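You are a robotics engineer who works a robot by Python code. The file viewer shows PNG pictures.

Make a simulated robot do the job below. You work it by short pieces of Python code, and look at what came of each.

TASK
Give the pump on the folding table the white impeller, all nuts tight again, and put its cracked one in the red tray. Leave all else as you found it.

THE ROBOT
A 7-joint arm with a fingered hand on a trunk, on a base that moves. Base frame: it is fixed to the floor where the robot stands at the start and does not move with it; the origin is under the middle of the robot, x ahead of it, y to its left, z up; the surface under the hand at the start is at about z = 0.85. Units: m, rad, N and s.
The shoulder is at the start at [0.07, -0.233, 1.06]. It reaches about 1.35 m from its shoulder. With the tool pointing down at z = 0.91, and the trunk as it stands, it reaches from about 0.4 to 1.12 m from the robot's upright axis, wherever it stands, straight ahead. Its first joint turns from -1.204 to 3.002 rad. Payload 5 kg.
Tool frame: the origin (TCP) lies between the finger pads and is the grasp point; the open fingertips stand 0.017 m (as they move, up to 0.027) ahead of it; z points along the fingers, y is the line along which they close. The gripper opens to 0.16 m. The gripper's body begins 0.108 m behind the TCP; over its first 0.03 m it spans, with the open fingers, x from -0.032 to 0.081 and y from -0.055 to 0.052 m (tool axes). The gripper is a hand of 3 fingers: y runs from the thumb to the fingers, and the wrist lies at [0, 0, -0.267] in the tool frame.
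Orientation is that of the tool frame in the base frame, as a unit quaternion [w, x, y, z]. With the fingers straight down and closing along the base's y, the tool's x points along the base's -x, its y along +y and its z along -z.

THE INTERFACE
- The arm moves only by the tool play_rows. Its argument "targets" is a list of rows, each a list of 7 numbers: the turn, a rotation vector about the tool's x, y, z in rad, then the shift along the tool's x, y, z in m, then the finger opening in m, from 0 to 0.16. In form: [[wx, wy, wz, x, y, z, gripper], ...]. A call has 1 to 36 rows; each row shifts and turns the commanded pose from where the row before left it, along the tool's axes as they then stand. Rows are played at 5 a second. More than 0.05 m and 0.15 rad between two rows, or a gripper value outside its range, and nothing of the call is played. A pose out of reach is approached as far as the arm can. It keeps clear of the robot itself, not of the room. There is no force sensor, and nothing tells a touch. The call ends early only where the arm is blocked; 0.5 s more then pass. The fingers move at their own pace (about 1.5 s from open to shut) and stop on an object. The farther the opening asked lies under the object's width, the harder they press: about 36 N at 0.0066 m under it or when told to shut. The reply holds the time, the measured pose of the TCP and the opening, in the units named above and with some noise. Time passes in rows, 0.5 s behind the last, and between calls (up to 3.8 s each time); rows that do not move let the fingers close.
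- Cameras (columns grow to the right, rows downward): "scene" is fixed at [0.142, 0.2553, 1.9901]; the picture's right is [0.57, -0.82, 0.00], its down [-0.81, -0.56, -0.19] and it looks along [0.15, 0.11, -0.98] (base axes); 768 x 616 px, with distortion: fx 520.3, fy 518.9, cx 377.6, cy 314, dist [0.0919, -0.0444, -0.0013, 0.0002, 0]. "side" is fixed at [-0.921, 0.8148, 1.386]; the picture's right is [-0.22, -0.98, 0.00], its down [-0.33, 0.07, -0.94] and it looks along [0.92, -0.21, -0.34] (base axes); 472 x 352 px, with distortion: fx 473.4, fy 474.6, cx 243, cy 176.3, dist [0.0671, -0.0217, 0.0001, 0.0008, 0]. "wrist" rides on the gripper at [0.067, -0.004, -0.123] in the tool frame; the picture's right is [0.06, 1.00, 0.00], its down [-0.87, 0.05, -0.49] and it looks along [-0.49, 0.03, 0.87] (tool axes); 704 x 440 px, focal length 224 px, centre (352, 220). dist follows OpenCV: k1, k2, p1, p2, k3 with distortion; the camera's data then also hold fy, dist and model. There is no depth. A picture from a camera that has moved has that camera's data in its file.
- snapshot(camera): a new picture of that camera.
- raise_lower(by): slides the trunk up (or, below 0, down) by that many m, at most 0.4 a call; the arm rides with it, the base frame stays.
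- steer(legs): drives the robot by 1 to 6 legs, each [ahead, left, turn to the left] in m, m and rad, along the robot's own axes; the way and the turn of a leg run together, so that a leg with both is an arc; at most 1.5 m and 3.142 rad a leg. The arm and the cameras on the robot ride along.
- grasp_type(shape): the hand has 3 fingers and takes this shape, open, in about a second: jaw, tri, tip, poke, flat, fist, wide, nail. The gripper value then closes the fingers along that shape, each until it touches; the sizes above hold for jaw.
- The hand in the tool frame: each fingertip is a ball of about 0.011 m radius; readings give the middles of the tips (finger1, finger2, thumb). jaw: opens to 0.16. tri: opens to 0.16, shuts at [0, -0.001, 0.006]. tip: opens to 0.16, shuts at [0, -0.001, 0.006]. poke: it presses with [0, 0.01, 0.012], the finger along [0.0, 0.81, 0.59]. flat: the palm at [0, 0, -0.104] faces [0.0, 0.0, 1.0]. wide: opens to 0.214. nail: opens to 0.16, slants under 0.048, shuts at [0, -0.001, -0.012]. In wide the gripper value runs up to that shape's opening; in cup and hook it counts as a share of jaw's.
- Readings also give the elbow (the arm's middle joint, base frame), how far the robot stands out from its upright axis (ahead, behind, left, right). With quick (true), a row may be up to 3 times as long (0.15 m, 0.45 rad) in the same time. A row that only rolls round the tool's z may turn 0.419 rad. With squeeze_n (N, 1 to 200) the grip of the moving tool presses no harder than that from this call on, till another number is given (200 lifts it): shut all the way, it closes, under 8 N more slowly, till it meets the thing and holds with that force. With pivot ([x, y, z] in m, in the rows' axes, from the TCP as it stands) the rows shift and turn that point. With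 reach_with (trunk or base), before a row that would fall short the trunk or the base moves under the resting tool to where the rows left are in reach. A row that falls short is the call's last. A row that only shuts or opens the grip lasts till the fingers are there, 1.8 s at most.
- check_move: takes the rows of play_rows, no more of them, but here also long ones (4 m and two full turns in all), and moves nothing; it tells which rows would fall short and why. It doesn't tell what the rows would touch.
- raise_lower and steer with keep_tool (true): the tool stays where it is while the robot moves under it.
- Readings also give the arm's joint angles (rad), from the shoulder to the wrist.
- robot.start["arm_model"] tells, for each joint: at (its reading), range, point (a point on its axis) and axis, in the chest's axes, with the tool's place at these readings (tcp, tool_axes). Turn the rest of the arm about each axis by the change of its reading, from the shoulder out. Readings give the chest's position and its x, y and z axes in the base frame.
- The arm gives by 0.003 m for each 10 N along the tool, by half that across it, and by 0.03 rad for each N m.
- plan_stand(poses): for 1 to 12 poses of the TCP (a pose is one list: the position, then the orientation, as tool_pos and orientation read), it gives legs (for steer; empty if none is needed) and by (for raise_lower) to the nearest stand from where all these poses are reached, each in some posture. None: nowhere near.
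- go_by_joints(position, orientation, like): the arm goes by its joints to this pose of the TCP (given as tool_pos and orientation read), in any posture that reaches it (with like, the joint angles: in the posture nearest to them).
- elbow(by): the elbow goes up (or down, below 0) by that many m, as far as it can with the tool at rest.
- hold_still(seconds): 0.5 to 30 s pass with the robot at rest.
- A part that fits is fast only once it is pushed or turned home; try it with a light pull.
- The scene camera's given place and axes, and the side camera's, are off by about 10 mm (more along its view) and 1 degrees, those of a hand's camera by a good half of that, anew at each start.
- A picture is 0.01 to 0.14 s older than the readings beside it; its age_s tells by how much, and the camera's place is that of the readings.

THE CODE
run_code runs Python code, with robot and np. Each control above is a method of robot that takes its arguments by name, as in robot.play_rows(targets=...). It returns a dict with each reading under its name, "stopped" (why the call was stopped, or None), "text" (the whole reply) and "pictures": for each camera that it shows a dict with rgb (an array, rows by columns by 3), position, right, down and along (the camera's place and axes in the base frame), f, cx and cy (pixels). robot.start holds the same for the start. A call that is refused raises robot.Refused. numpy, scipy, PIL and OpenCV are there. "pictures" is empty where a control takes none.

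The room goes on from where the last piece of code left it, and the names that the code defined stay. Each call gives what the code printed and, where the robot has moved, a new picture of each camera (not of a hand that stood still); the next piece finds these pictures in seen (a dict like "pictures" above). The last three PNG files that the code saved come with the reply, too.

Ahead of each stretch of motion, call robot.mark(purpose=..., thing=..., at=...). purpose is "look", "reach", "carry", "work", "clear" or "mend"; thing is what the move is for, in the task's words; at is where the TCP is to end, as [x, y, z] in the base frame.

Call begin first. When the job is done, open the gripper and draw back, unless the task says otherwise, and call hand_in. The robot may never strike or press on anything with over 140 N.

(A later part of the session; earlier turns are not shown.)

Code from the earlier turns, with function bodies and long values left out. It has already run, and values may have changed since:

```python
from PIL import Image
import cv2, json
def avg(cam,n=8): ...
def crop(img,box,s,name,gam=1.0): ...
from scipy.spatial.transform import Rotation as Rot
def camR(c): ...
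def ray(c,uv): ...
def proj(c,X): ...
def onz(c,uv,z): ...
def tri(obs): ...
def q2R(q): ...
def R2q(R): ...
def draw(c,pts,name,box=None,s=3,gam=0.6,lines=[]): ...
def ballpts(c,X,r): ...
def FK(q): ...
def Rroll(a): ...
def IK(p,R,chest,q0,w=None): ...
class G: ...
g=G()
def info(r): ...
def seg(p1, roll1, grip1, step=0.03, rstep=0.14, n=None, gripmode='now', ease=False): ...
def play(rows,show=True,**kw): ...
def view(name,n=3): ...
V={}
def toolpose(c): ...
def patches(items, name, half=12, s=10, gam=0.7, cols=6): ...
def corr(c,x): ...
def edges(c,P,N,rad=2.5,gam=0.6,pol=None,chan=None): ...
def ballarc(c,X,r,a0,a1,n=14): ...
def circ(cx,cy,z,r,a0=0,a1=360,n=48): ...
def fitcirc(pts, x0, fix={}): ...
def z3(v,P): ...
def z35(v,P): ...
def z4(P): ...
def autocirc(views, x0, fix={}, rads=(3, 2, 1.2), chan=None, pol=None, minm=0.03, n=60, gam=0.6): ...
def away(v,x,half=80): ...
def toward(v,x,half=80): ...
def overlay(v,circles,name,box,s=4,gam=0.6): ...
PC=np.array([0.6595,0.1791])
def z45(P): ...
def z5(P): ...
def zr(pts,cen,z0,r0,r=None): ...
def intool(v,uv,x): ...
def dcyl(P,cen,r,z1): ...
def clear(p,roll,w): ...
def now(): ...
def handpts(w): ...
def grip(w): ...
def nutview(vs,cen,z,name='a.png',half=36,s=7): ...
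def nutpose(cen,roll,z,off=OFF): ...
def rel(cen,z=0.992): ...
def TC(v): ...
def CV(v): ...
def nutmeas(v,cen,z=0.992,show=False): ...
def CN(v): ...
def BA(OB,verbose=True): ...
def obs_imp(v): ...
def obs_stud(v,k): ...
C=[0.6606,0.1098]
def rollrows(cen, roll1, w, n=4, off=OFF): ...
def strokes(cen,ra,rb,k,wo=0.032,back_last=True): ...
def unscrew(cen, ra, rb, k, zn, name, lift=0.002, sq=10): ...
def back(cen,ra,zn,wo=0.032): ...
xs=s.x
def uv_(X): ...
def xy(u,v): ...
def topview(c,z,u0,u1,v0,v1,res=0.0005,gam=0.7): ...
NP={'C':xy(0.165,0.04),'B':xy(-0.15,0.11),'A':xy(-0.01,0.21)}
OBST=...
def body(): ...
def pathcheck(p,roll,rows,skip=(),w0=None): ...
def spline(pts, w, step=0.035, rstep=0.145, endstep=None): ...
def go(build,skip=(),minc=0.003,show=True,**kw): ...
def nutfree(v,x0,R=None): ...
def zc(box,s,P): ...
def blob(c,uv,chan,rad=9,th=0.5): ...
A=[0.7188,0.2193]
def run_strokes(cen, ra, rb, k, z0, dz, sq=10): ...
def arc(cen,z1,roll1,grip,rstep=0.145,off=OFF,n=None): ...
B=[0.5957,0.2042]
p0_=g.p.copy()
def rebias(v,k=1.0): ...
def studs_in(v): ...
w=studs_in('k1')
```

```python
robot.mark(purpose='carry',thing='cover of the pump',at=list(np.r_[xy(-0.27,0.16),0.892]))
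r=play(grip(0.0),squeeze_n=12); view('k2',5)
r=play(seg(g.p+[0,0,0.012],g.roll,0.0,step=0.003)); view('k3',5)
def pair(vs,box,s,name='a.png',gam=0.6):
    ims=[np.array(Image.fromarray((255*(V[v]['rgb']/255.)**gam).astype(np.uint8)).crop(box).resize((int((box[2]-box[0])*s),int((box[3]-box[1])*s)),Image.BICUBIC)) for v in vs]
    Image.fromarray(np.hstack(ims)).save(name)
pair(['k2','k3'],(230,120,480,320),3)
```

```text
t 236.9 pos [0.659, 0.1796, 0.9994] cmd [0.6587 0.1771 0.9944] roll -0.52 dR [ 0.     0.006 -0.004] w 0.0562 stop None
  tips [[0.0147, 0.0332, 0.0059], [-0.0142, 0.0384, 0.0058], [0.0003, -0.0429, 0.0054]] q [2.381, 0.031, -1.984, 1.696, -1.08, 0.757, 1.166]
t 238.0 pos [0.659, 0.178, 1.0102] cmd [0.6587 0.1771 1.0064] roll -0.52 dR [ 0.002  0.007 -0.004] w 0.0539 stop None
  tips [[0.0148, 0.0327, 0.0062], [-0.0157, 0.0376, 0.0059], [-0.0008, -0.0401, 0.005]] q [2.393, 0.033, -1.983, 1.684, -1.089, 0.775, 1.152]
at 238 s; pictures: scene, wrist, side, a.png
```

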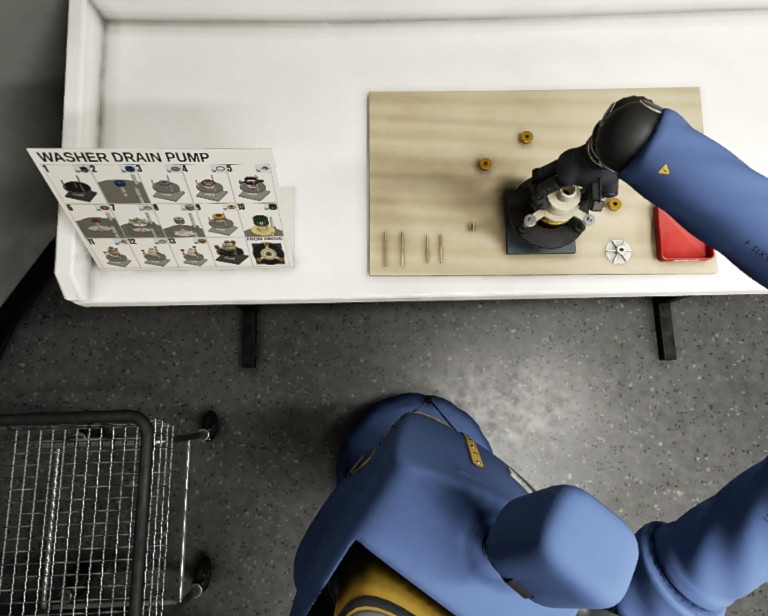

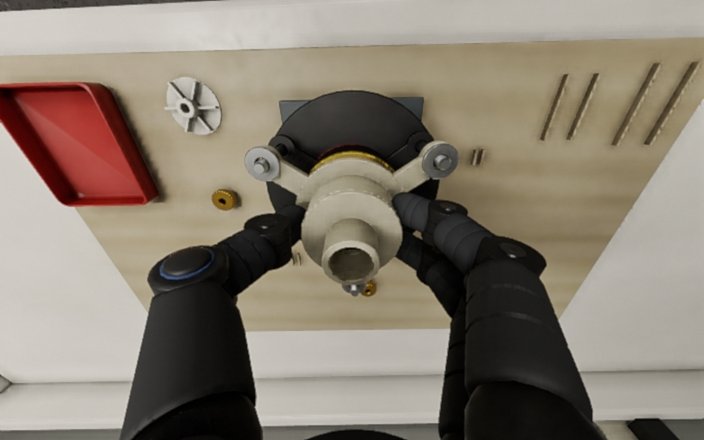

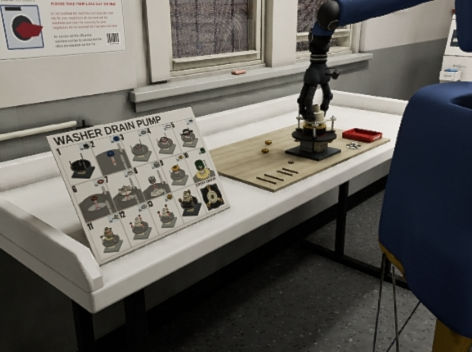

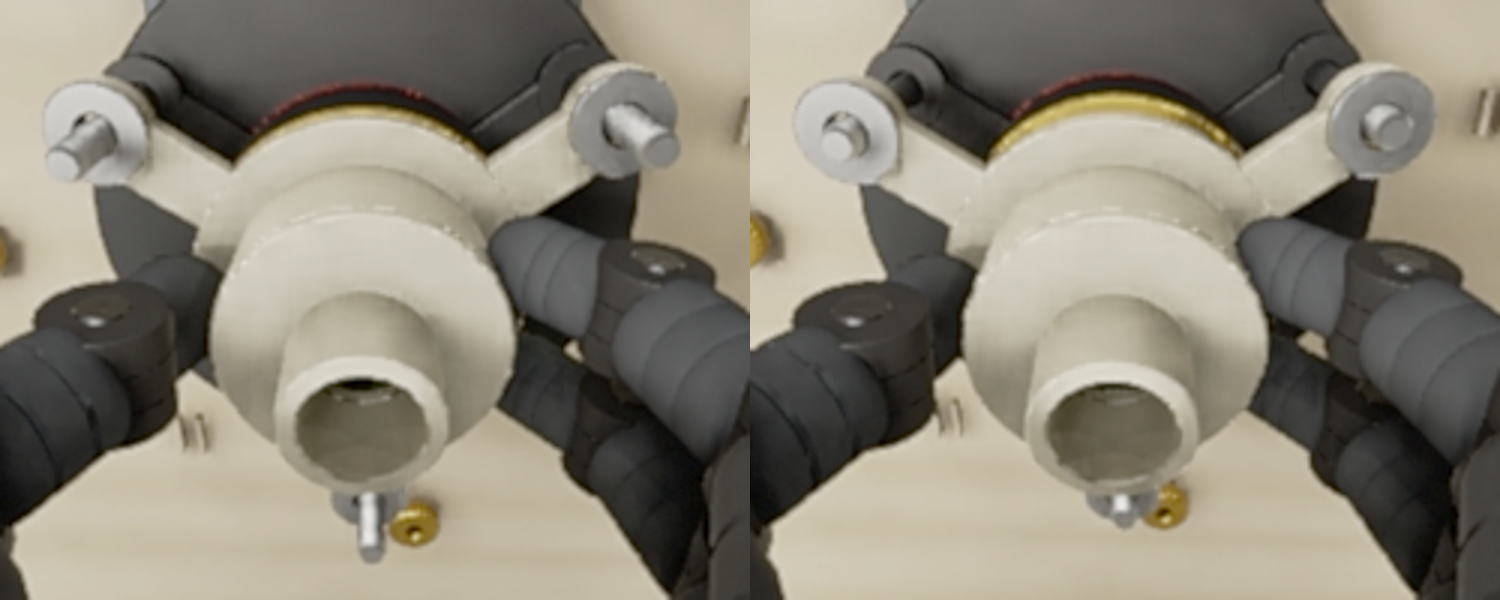

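```python
r=play(seg(g.p+[0,0,0.022],g.roll,0.0,step=0.004)); view('k4',5)
r=play(seg(g.p+[0,0,0.022],g.roll,0.0,step=0.006)); view('k5',5)
pair(['k4','k5'],(230,100,480,320),3)
D7=avg('side',5); crop(D7['rgb'],(280,70,360,165),8,'b.png',0.7)
```

```text
t 240.2 pos [0.6592, 0.1776, 1.0324] cmd [0.6587 0.1771 1.0284] roll -0.52 dR [ 0.001  0.004 -0.004] w 0.0538 stop None
  tips [[0.0148, 0.0327, 0.0062], [-0.0157, 0.0376, 0.0059], [-0.0008, -0.0401, 0.005]] q [2.424, 0.03, -1.986, 1.665, -1.096, 0.815, 1.134]
t 241.4 pos [0.6577, 0.1776, 1.0552] cmd [0.6587 0.1771 1.0504] roll -0.52 dR [ 0.001  0.004 -0.004] w 0.0538 stop None
  tips [[0.0148, 0.0327, 0.0062], [-0.0157, 0.0376, 0.0059], [-0.0008, -0.0401, 0.005]] q [2.449, 0.028, -1.983, 1.642, -1.117, 0.848, 1.11]
at 241 s; pictures: scene, wrist, side, a.png, b.png
```

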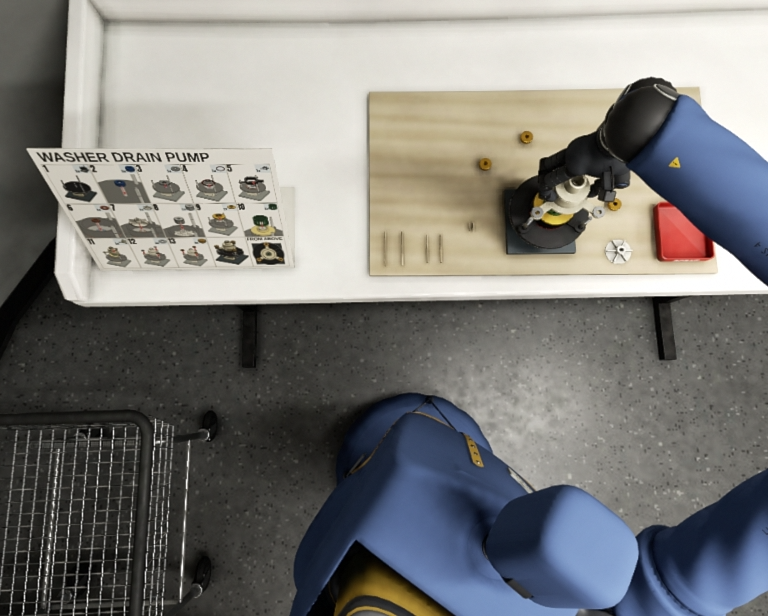

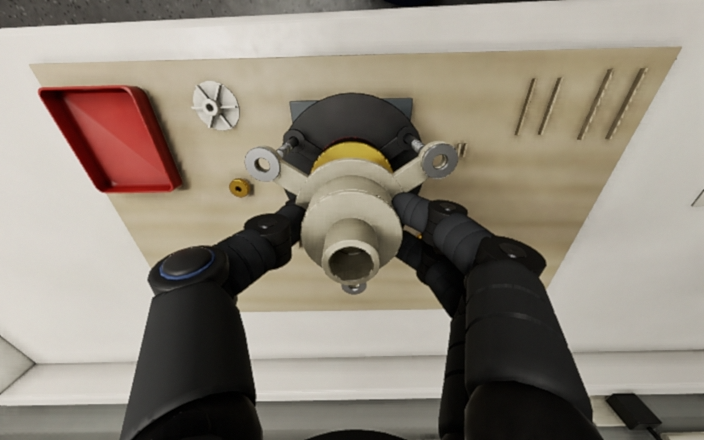

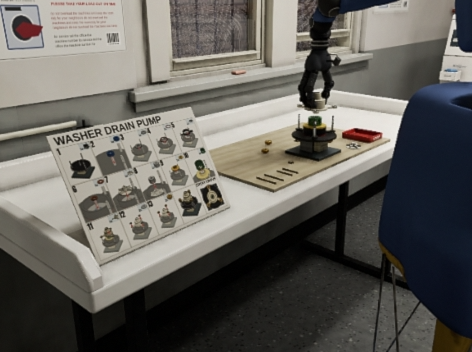

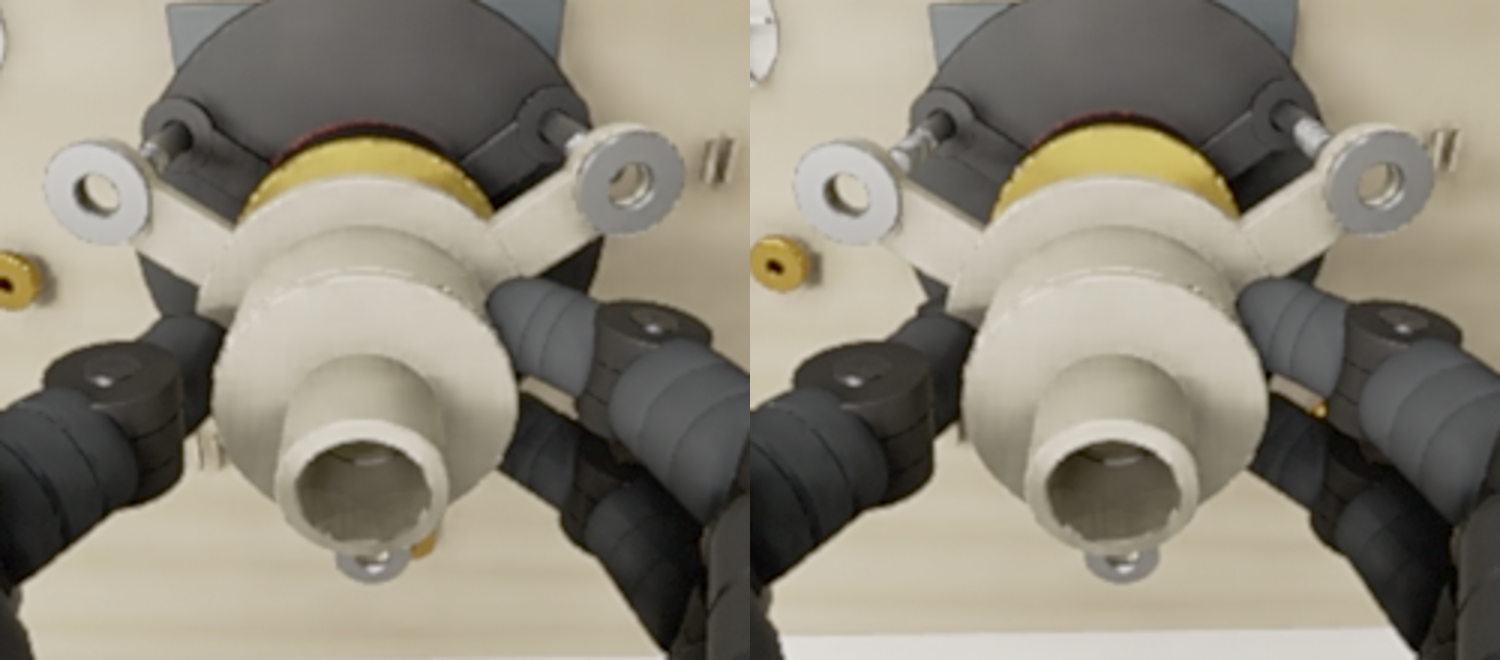

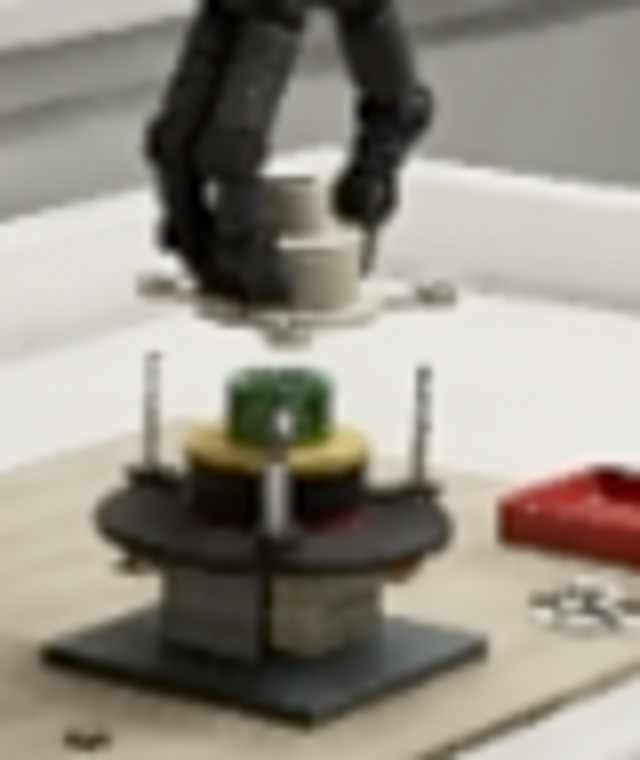

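```python
def smooth(pts,w,vmax=0.03,rstep=0.12,acc=0.008,rc=0.03):
    # rounded path through (pos,roll) waypoints with eased start and end; vmax, acc in m per row
    P=np.array([np.r_[g.p,g.roll]]+[np.r_[p,a] for p,a in pts])
    for it in range(4):
        Q=[P[0]]
        for i in range(len(P)-1):
            a,b=P[i],P[i+1]; L=max(np.linalg.norm((b-a)[:3]),1e-6); f=min(0.25 if it else 0.4,rc/L)
            if i>0: Q.append(a+(b-a)*f)
            if i<len(P)-2: Q.append(b-(b-a)*f)
        Q.append(P[-1]); P=np.array(Q)
    d=np.diff(P,axis=0); cost=np.maximum(np.linalg.norm(d[:,:3],axis=1),np.abs(d[:,3])/rstep*vmax); s=np.r_[0,np.cumsum(cost)]
    n=1
    while True:
        v=np.minimum(np.minimum(acc*(np.arange(n)+0.7),acc*(np.arange(n)[::-1]+0.7)),vmax)
        if v.sum()>=s[-1]: break
        n+=1
    rows=[]
    for t in np.cumsum(v)/v.sum()*s[-1]:
        x=np.array([np.interp(t,s,P[:,k]) for k in range(4)]); rows+=seg(x[:3],x[3],w,n=1)
    return rows
rebias('k5',0.5)
KP=xy(-0.265,0.15); print(KP)
p0_,a0_=g.p.copy(),g.roll
rows=smooth([(nutpose(KP,-0.52,1.05,0.001),-0.52),(nutpose(KP,-0.52,0.90,0.001),-0.52)],0.0,vmax=0.028,acc=0.006,rc=0.09)
print(len(rows)); print(robot.check_move(targets=rows)['text'])
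r=play(rows); view('k6'); rebias('k6',0.8)
pair(['k5','k6'],(230,120,480,320),3)
```

```text
bias mm [-0.1  1.1  4.7] tilt [ 0.0001  0.0043 -0.0037]
[0.6338 0.4825]
19
would fall short: row 11, 12, 13, 14 (row 11: the arm would meet the robot's body; short by 0.024 m and 0.0 rad; no clear posture reaches the last pose from here; it does with the base 0.071 m ahead and 0.071 to the left; it does with the tool turned by [0.227, 0.122, 0.0] rad about the base axes; with reach_with the robot looks for a place from which the rows are in reach)
fingertips at the last pose, as now bent (base frame): [[0.605, 0.503, 0.894], [0.629, 0.521, 0.894], [0.654, 0.447, 0.895]]
t 245.5 pos [0.6424, 0.3924, 1.0415] cmd [0.6344 0.4805 0.8953] roll -0.52 dR [-0.001  0.002 -0.002] w 0.0535 stop None
  tips [[0.0148, 0.0338, 0.0059], [-0.0157, 0.0376, 0.0059], [0.0006, -0.0406, 0.0037]] q [2.26, -0.332, -1.751, 1.162, -1.466, 0.756, 0.958]
bias mm [  6.2 -69.8 117.2] tilt [-0.0007  0.002  -0.0026]
at 246 s; pictures: scene, wrist, side, a.png
```

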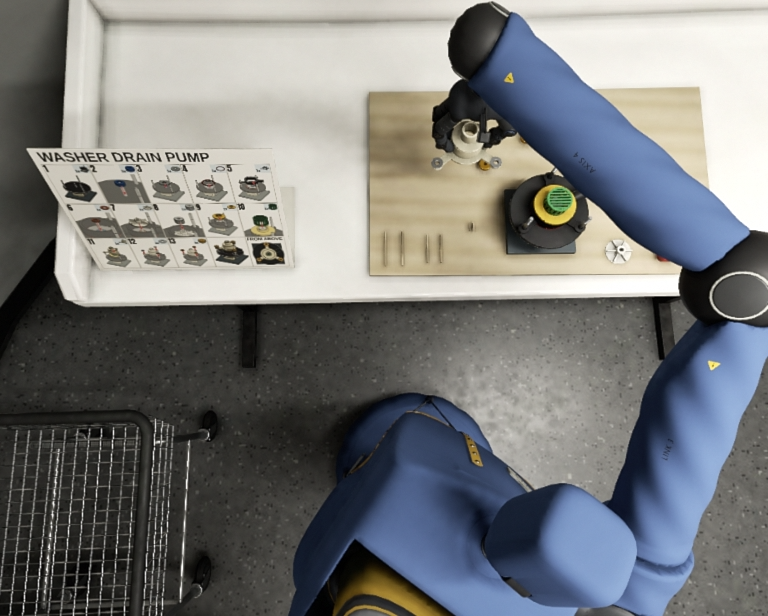

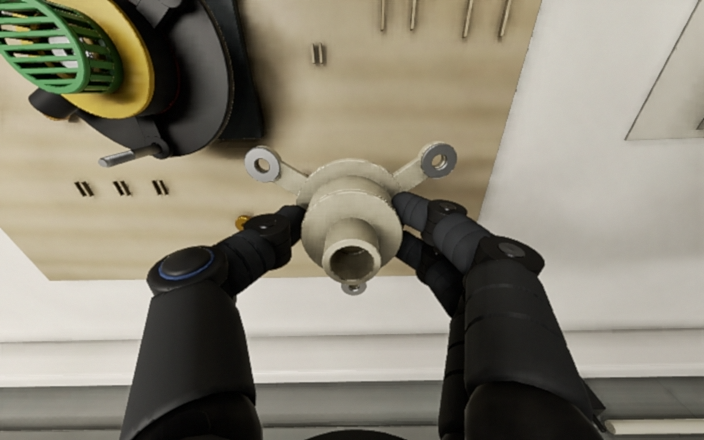

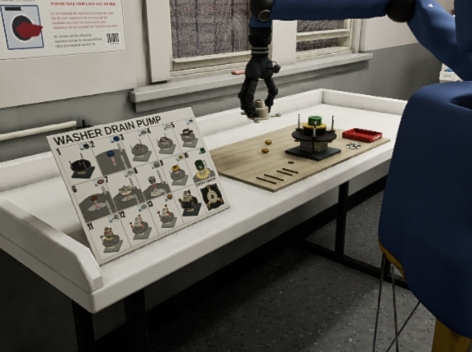

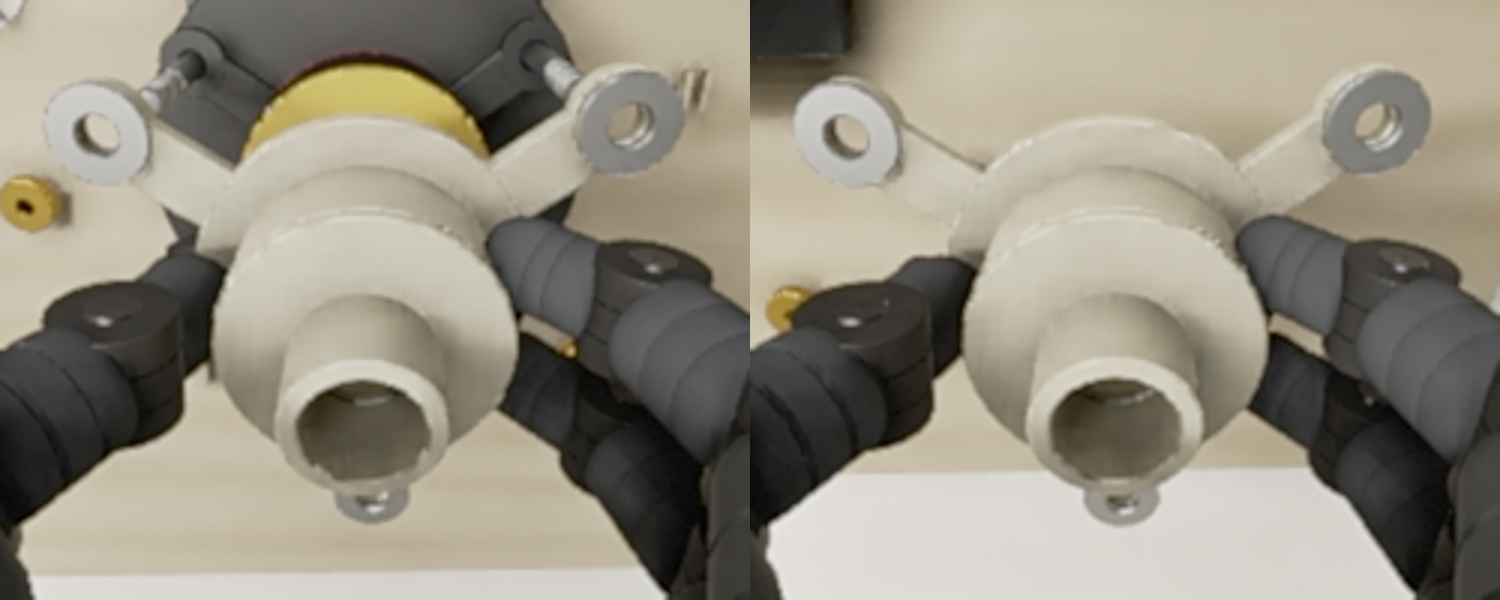

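```python
print(g.last['text'])
r=robot.check_move(targets=[[0,0,0,0,0,0,0.0]]); print(r['text'])
S7=avg('scene',6)
crop(V['k6']['rgb'],(0,0,250,180),5,'a.png',0.6)
crop(S7['rgb'],(505,160,605,255),9,'b.png',0.7)
```

```text
t: 245.5
tool_pos: [0.6424, 0.3924, 1.0415]
orientation: [-0.001, -0.256, 0.967, 0.0]
gripper_width: 0.0535
shape: tri
fingertips: [[0.0148, 0.0338, 0.0059], [-0.0157, 0.0376, 0.0059], [0.0006, -0.0406, 0.0037]]
joint angles: [2.26, -0.332, -1.751, 1.162, -1.466, 0.756, 0.958]
elbow: [0.4756, -0.0146, 1.383]
out of reach, approached as far as the arm can: row 11 (row 11: the arm would meet the robot's body; short by 0.026 m and 0.0 rad)
joints allow a turn about the tool's z of: [1.92, 0.0]
trunk travel left (down, up): [-0.45, 0.49]
robot x, y, heading: [0.0028, -0.0007, 0.005]
stands out: [0.699, 0.28, 0.478, 0.321]
chest position: [0.0049, -0.0001, 1.0606]
chest axes: [[1.0, 0.0001, -0.0042], [-0.0001, 1.0, -0.0004], [0.0042, 0.0004, 1.0]]
every row is in reach
fingertips at the last pose, as now bent (base frame): [[0.612, 0.414, 1.035], [0.636, 0.432, 1.035], [0.662, 0.358, 1.037]]
at 246 s; pictures: scene, wrist, side, a.png, b.png
```

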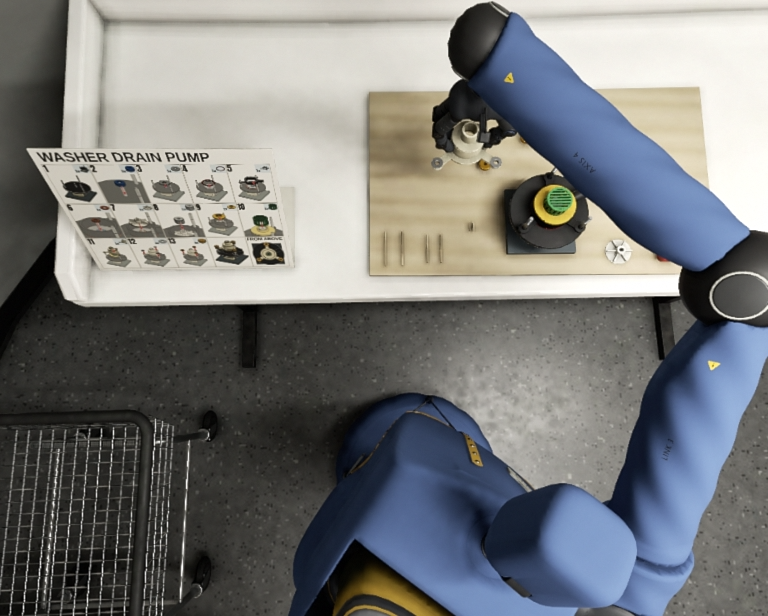

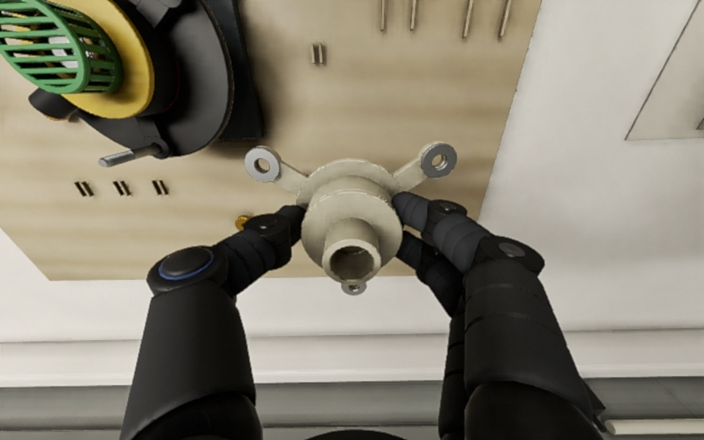

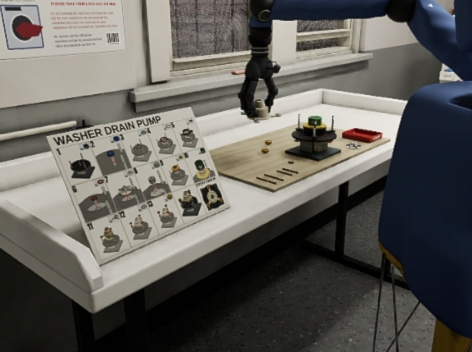

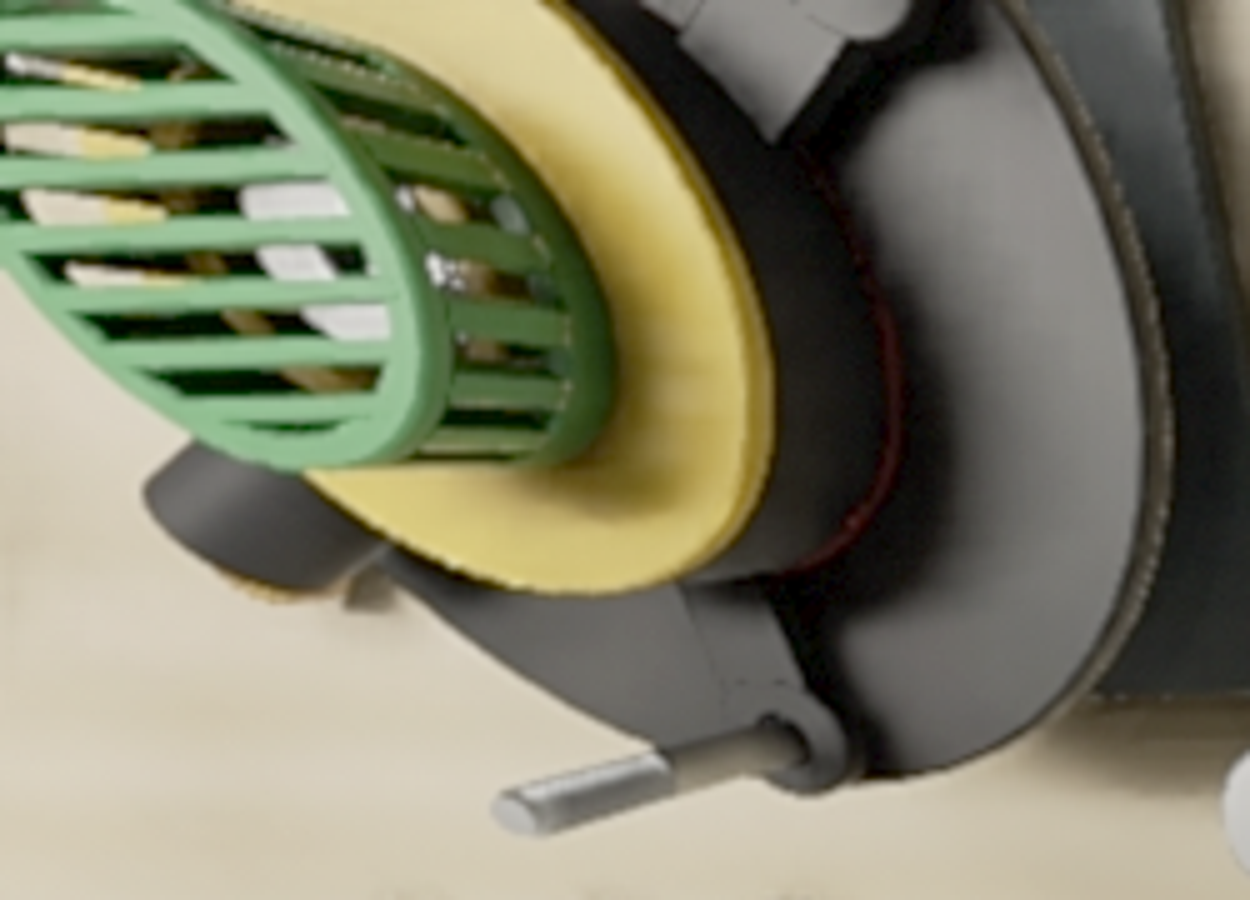

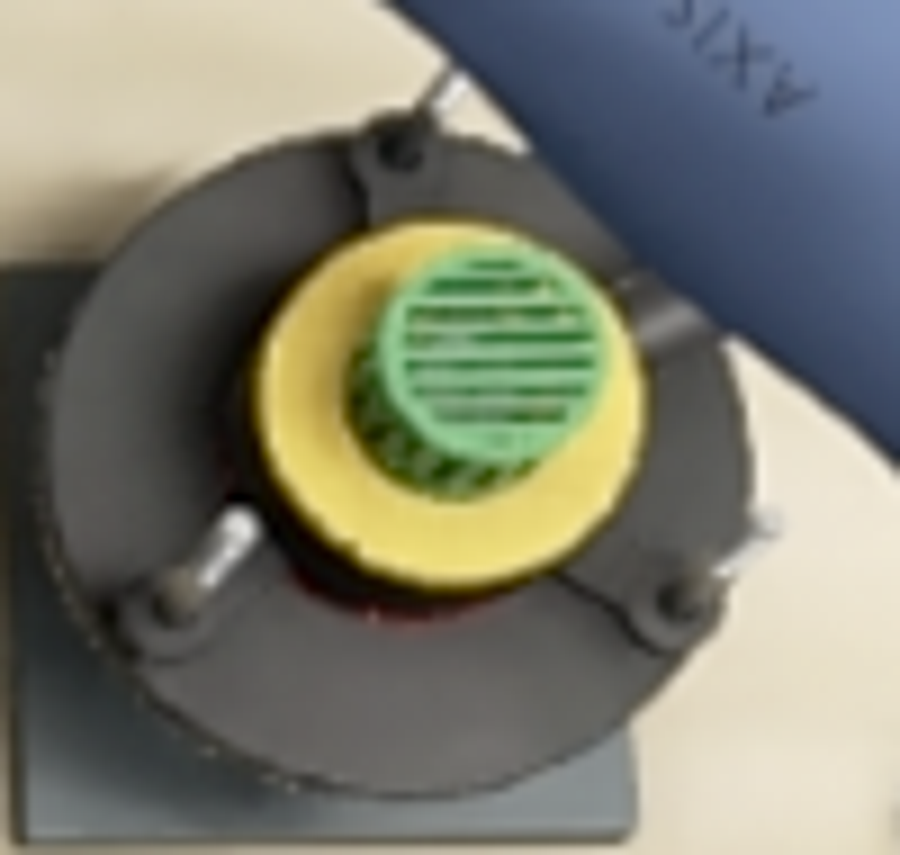

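```python
import re
def sync(verbose=True):
    t=robot.check_move(targets=[[0,0,0,0,0,0,float(g.grip)]])['text']; F=np.array(json.loads(t[t.index('[['):t.index(']]')+2])); f=np.array(g.last['fingertips'])
    p=(F-f@g.R.T).mean(0)
    if verbose: print('sync',p,'was',g.p)
    g.p=p
sync(); g.b=np.zeros(3)
def reach(rows):
    t=robot.check_move(targets=rows[:36])['text']; return t.startswith('every row'),t
def trial(build):
    p,a,w=g.p.copy(),g.roll,g.grip; rows=build(); g.p,g.roll,g.grip=p,a,w; g.R=Rroll(a); return rows
for uvv in ((-0.19,0.09),(-0.185,0.10),(-0.175,0.08)):
    print(uvv,xy(*uvv),reach(trial(lambda: smooth([(nutpose(xy(*uvv),-0.52,0.98,0.001),-0.52),(nutpose(xy(*uvv),-0.52,0.889,0.001),-0.52)],0.0,vmax=0.025,acc=0.006)))[1][:200])
SC7=corr(S7,xs)
for k,uv0 in (('A',(527,136.5)),('B',(486,163))):
    u=blob(S7 if False else avg('scene',1) if False else S7,uv0,[-1,0,0],rad=3)
for k,v in (('A','a7'),('B','b7')):
    p,R=TC(v); c=CV(v); x=nutfree(v,np.r_[NP[k],0.8725]); x,e,n=autocirc([(c,0,360)],[*NP[k],0.8725,0.0044],fix={2:0.8725},pol=1,rads=(4,2,1.2),n=30); print(k,x,e,uv_(x)); NP[k]=x[:2]
```

```text
sync [0.6417 0.3924 1.0408] was [0.6344 0.4805 0.8953]
(-0.19, 0.09) [0.6266 0.3867] every row is in reach
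fingertips at the last pose, as now bent (base frame): [[0.597, 0.408, 0.883], [0.622, 0.425, 0.883], [0.647, 0.351, 0.885]]
(-0.185, 0.1) [0.6377 0.3883] every row is in reach
fingertips at the last pose, as now bent (base frame): [[0.608, 0.409, 0.883], [0.633, 0.427, 0.883], [0.658, 0.352, 0.885]]
(-0.175, 0.08) [0.6268 0.3687] every row is in reach
fingertips at the last pose, as now bent (base frame): [[0.598, 0.39, 0.883], [0.622, 0.407, 0.883], [0.647, 0.333, 0.885]]
a7 nut top [0.8135 0.3078 0.8711 0.0135] 0.19 50 in tool [-1.1  1.8  8.6]
A [0.8138 0.3078 0.8725 0.0048] 0.25 [-0.0192  0.2   ]
b7 nut top [0.7083 0.3521 0.8707 0.0135] 0.21 48 in tool [-2.1  2.7 12.6]
B [0.7083 0.3517 0.8725 0.0046] 0.33 [-0.115   0.1377]
at 246 s; pictures: scene, wrist, side
```

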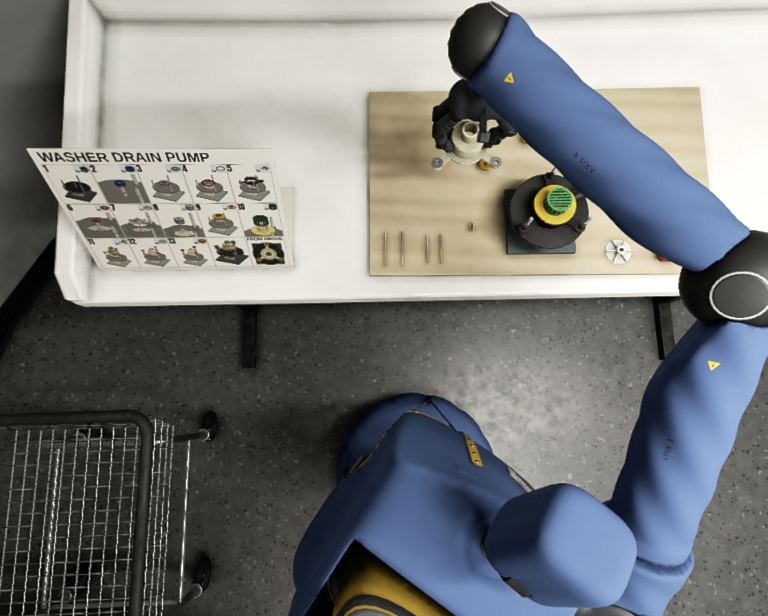

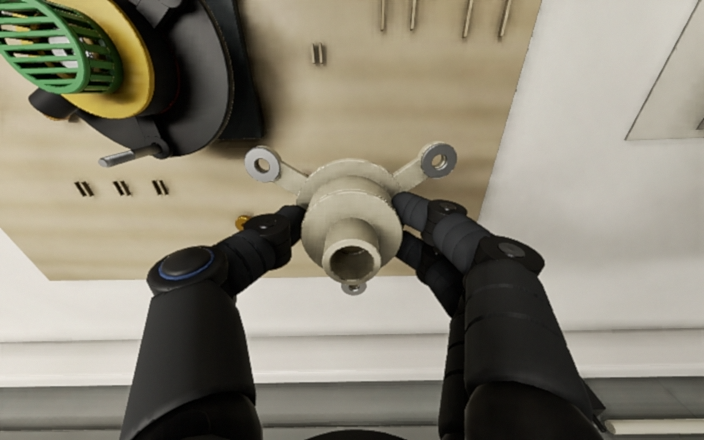

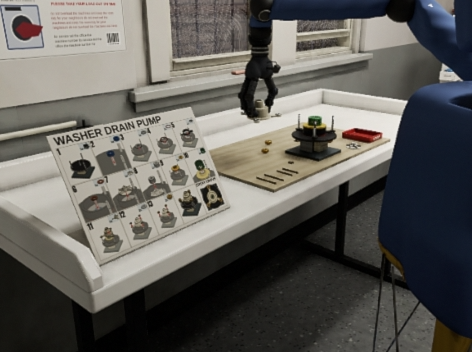

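```python
KP=xy(-0.185,0.09)
robot.mark(purpose='carry',thing='cover of the pump',at=list(nutpose(KP,-0.52,0.891,0.001)))
r=play(smooth([(nutpose(KP,-0.52,0.98,0.001),-0.52),(nutpose(KP,-0.52,0.899,0.001),-0.52)],0.0,vmax=0.025,acc=0.006)); view('k7'); rebias('k7',0.8)
r=play(seg(np.r_[g.p[:2],0.8905-g.b[2]],-0.52,0.0,step=0.0022)); view('k8'); print(TC('k8')[0])
pair(['k7','k8'],(230,120,480,320),3)
```

```text
t 248.0 pos [0.6293, 0.3792, 0.8985] cmd [0.6299 0.3817 0.899 ] roll -0.52 dR [-0.001  0.002 -0.002] w 0.0535 stop None
  tips [[0.0149, 0.0333, 0.0059], [-0.0157, 0.0376, 0.0059], [0.0006, -0.0406, 0.0037]] q [2.18, -0.291, -1.871, 1.41, -1.176, 0.648, 1.227]
bias mm [-0.2 -1.4 -0.6] tilt [-0.0013  0.0016 -0.0036]
t 249.1 pos [0.6308, 0.3798, 0.8909] cmd [0.6299 0.3817 0.8911] roll -0.52 dR [-0.001  0.002 -0.002] w 0.0535 stop None
  tips [[0.0149, 0.0333, 0.0059], [-0.0157, 0.0376, 0.0059], [0.0006, -0.0406, 0.0037]] q [2.169, -0.295, -1.874, 1.41, -1.173, 0.637, 1.229]
[0.6307 0.3805 0.8908]
at 249 s; pictures: scene, wrist, side, a.png
```

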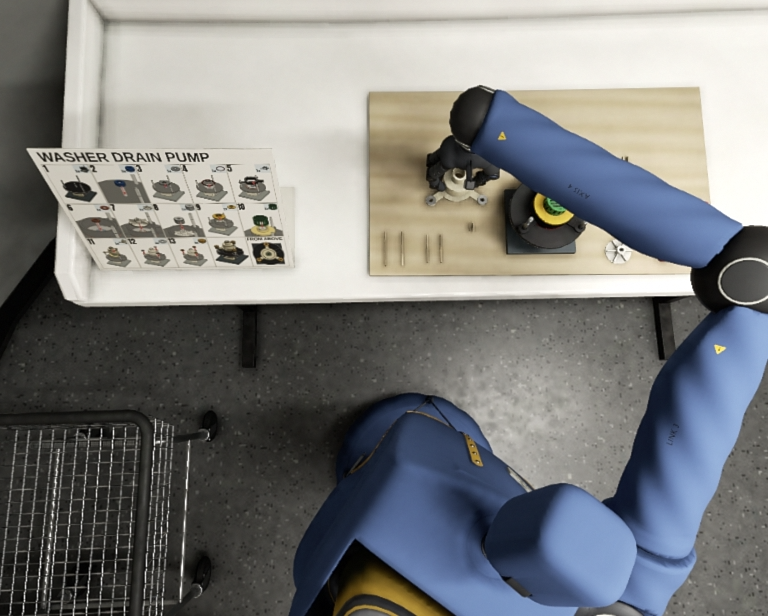

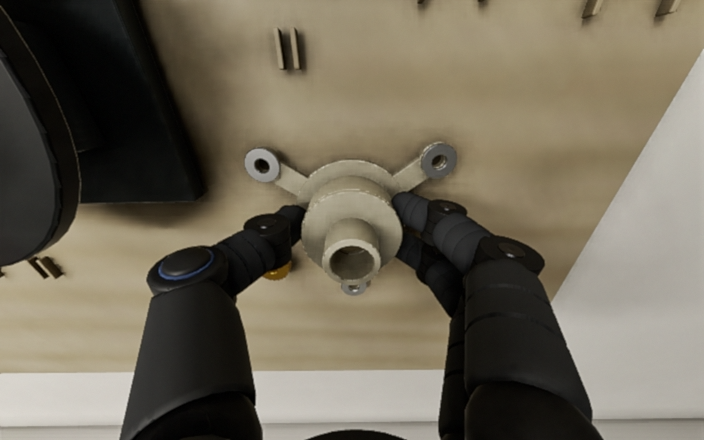

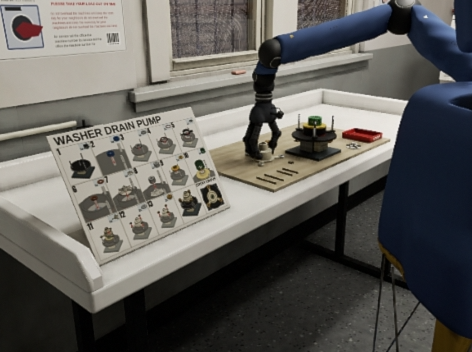

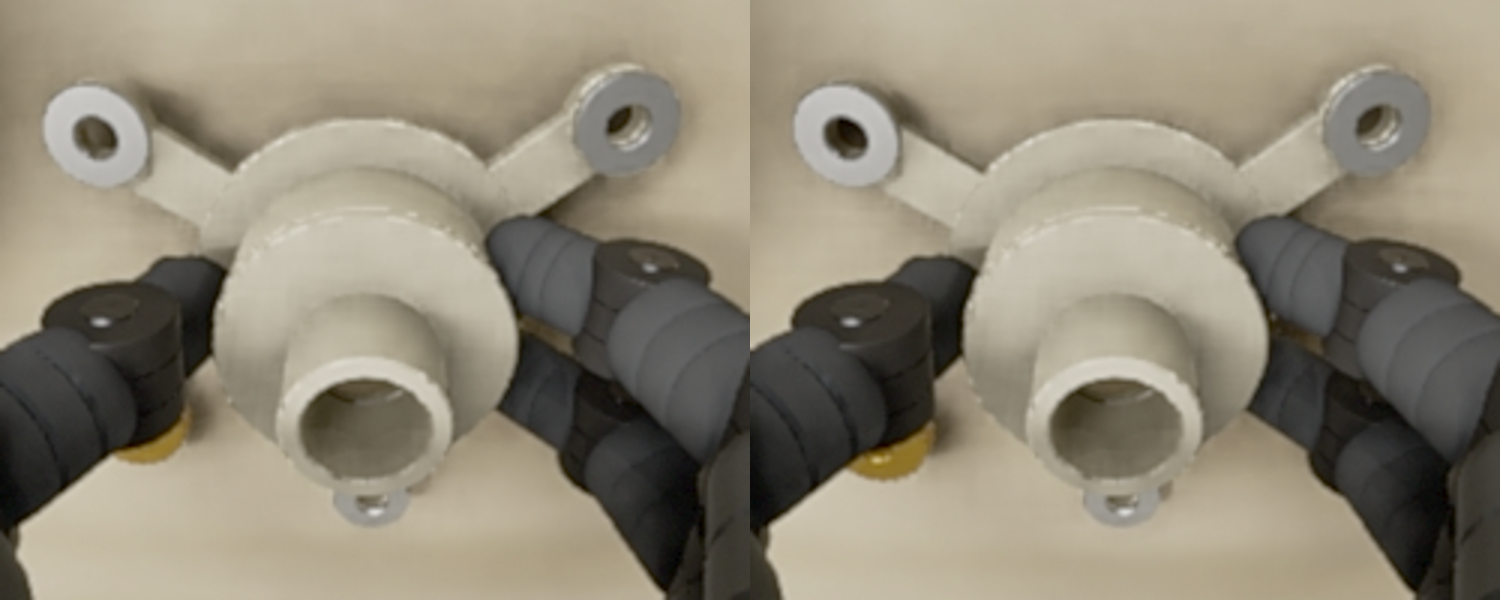

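```python
def shift(v1,v2,box):
    a=cv2.cvtColor(V[v1]['rgb'],cv2.COLOR_RGB2GRAY).astype(np.float32); b=cv2.cvtColor(V[v2]['rgb'],cv2.COLOR_RGB2GRAY).astype(np.float32)
    t=a[box[1]:box[3],box[0]:box[2]]; Wm=np.array([[1,0,box[0]],[0,1,box[1]]],np.float32)
    cc,Wm=cv2.findTransformECC(t,b,Wm,cv2.MOTION_TRANSLATION,(3,100,1e-5),None,1); return (Wm[:,2]-box[:2]).round(2),round(cc,3)
r=play(seg(g.p+[0,0,-0.003],-0.52,0.0,step=0.0015)); view('k9'); print(TC('k9')[0])
for a,b in (('k7','k8'),('k8','k9')): print([shift(a,b,bx) for bx in ((248,150,276,178),(425,146,453,174),(325,240,380,283))])
```

```text
t 249.7 pos [0.6309, 0.3807, 0.8896] cmd [0.6299 0.3817 0.8881] roll -0.52 dR [ 0.001  0.002 -0.002] w 0.0535 stop None
  tips [[0.0149, 0.0333, 0.0059], [-0.0157, 0.0376, 0.0059], [0.0006, -0.0406, 0.0037]] q [2.166, -0.293, -1.874, 1.412, -1.171, 0.634, 1.23]
[0.6305 0.3805 0.8895]
[(array([-0.04,  0.  ]), 0.993), (array([0.01, 0.09]), 0.988), (array([-0.04,  0.02]), 0.999)]
[(array([ 0.17, -0.2 ]), 0.994), (array([ 0.92, -0.23]), 0.948), (array([-0.53,  0.24]), 0.995)]
at 250 s; pictures: scene, wrist, side
```

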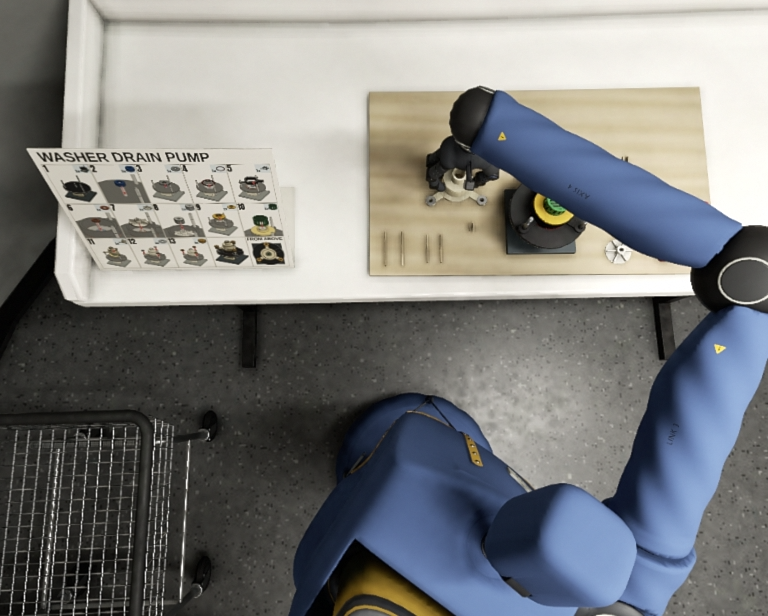

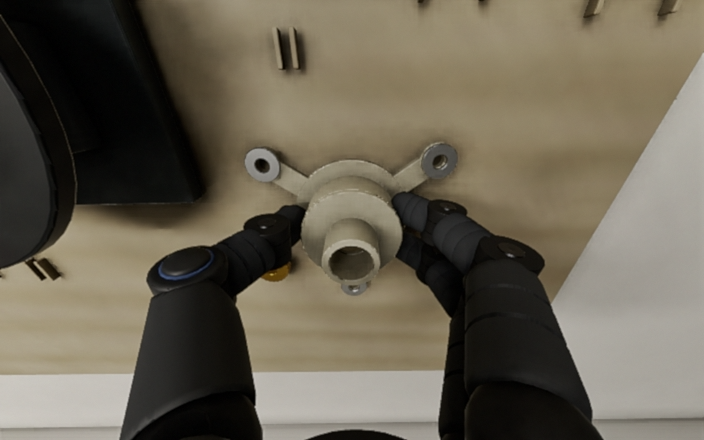

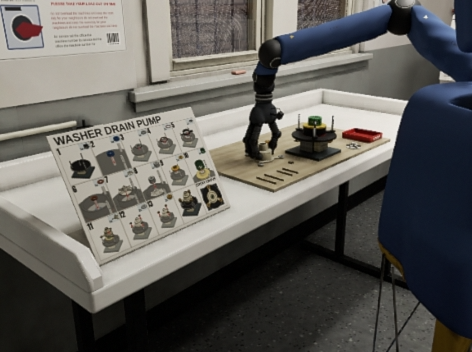

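```python
robot.mark(purpose='clear',thing='cover of the pump',at=list(g.p+[0,0,0.06]))
r=play(seg(g.p,g.roll,0.078,n=5,gripmode='ramp')); view('k10',5)
for k in ('dome','spout','flange','lA','lB','lC'): OBST.pop(k)
OBST['str']=(PC,0.025,0.993); OBST['plate']=(PC,0.041,0.968)
OBST['cdome']=(KP,0.032,0.897); OBST['cspout']=(KP,0.0157,0.923)
robot.mark(purpose='reach',thing='green strainer of the pump',at=list(nutpose(PC,-0.52,0.992,0.001)))
def b():
    return smooth([(g.p+[0,0,0.075],-0.52),(np.r_[xy(-0.12,0.06),1.04],-0.52),(nutpose(PC,-0.52,1.05,0.001),-0.52),(nutpose(PC,-0.52,1.025,0.001),-0.52)],0.074,vmax=0.04,acc=0.012)
ok,t=reach(trial(b)); print(t[:150])
if ok: r=go(b); view('s0',5); rebias('s0',0.8)
pair(['k9','k10'],(230,120,480,320),3); crop(V['s0']['rgb'],(270,130,440,290),6,'b.png',0.7)
```

```text
t 251.9 pos [0.6297, 0.3813, 0.889] cmd [0.6299 0.3817 0.8881] roll -0.52 dR [-0.001  0.002 -0.002] w 0.0771 stop None
  tips [[0.0145, 0.0491, 0.0056], [-0.0146, 0.0493, 0.0063], [-0.0002, -0.051, 0.0053]] q [2.166, -0.293, -1.876, 1.412, -1.171, 0.634, 1.23]
every row is in reach
fingertips at the last pose, as now bent (base frame): [[0.623, 0.215, 1.02], [0.649, 0.229, 1.02], [0.685, 0.135, 1.021]]
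rows 11 clearance (np.float64(0.0049), 'cdome', 1)
t 255.3 pos [0.6595, 0.1807, 1.0252] cmd [0.6602 0.1796 1.0256] roll -0.52 dR [-0.001  0.002 -0.002] w 0.0737 stop None
  tips [[0.0142, 0.0478, 0.0055], [-0.0151, 0.0474, 0.0062], [-0.0002, -0.0484, 0.005]] q [2.367, 0.042, -1.922, 1.658, -1.185, 0.763, 1.107]
bias mm [-0.5  0.1 -0.5] tilt [-0.0011  0.0016 -0.0028]
at 255 s; pictures: scene, wrist, side, a.png, b.png
```

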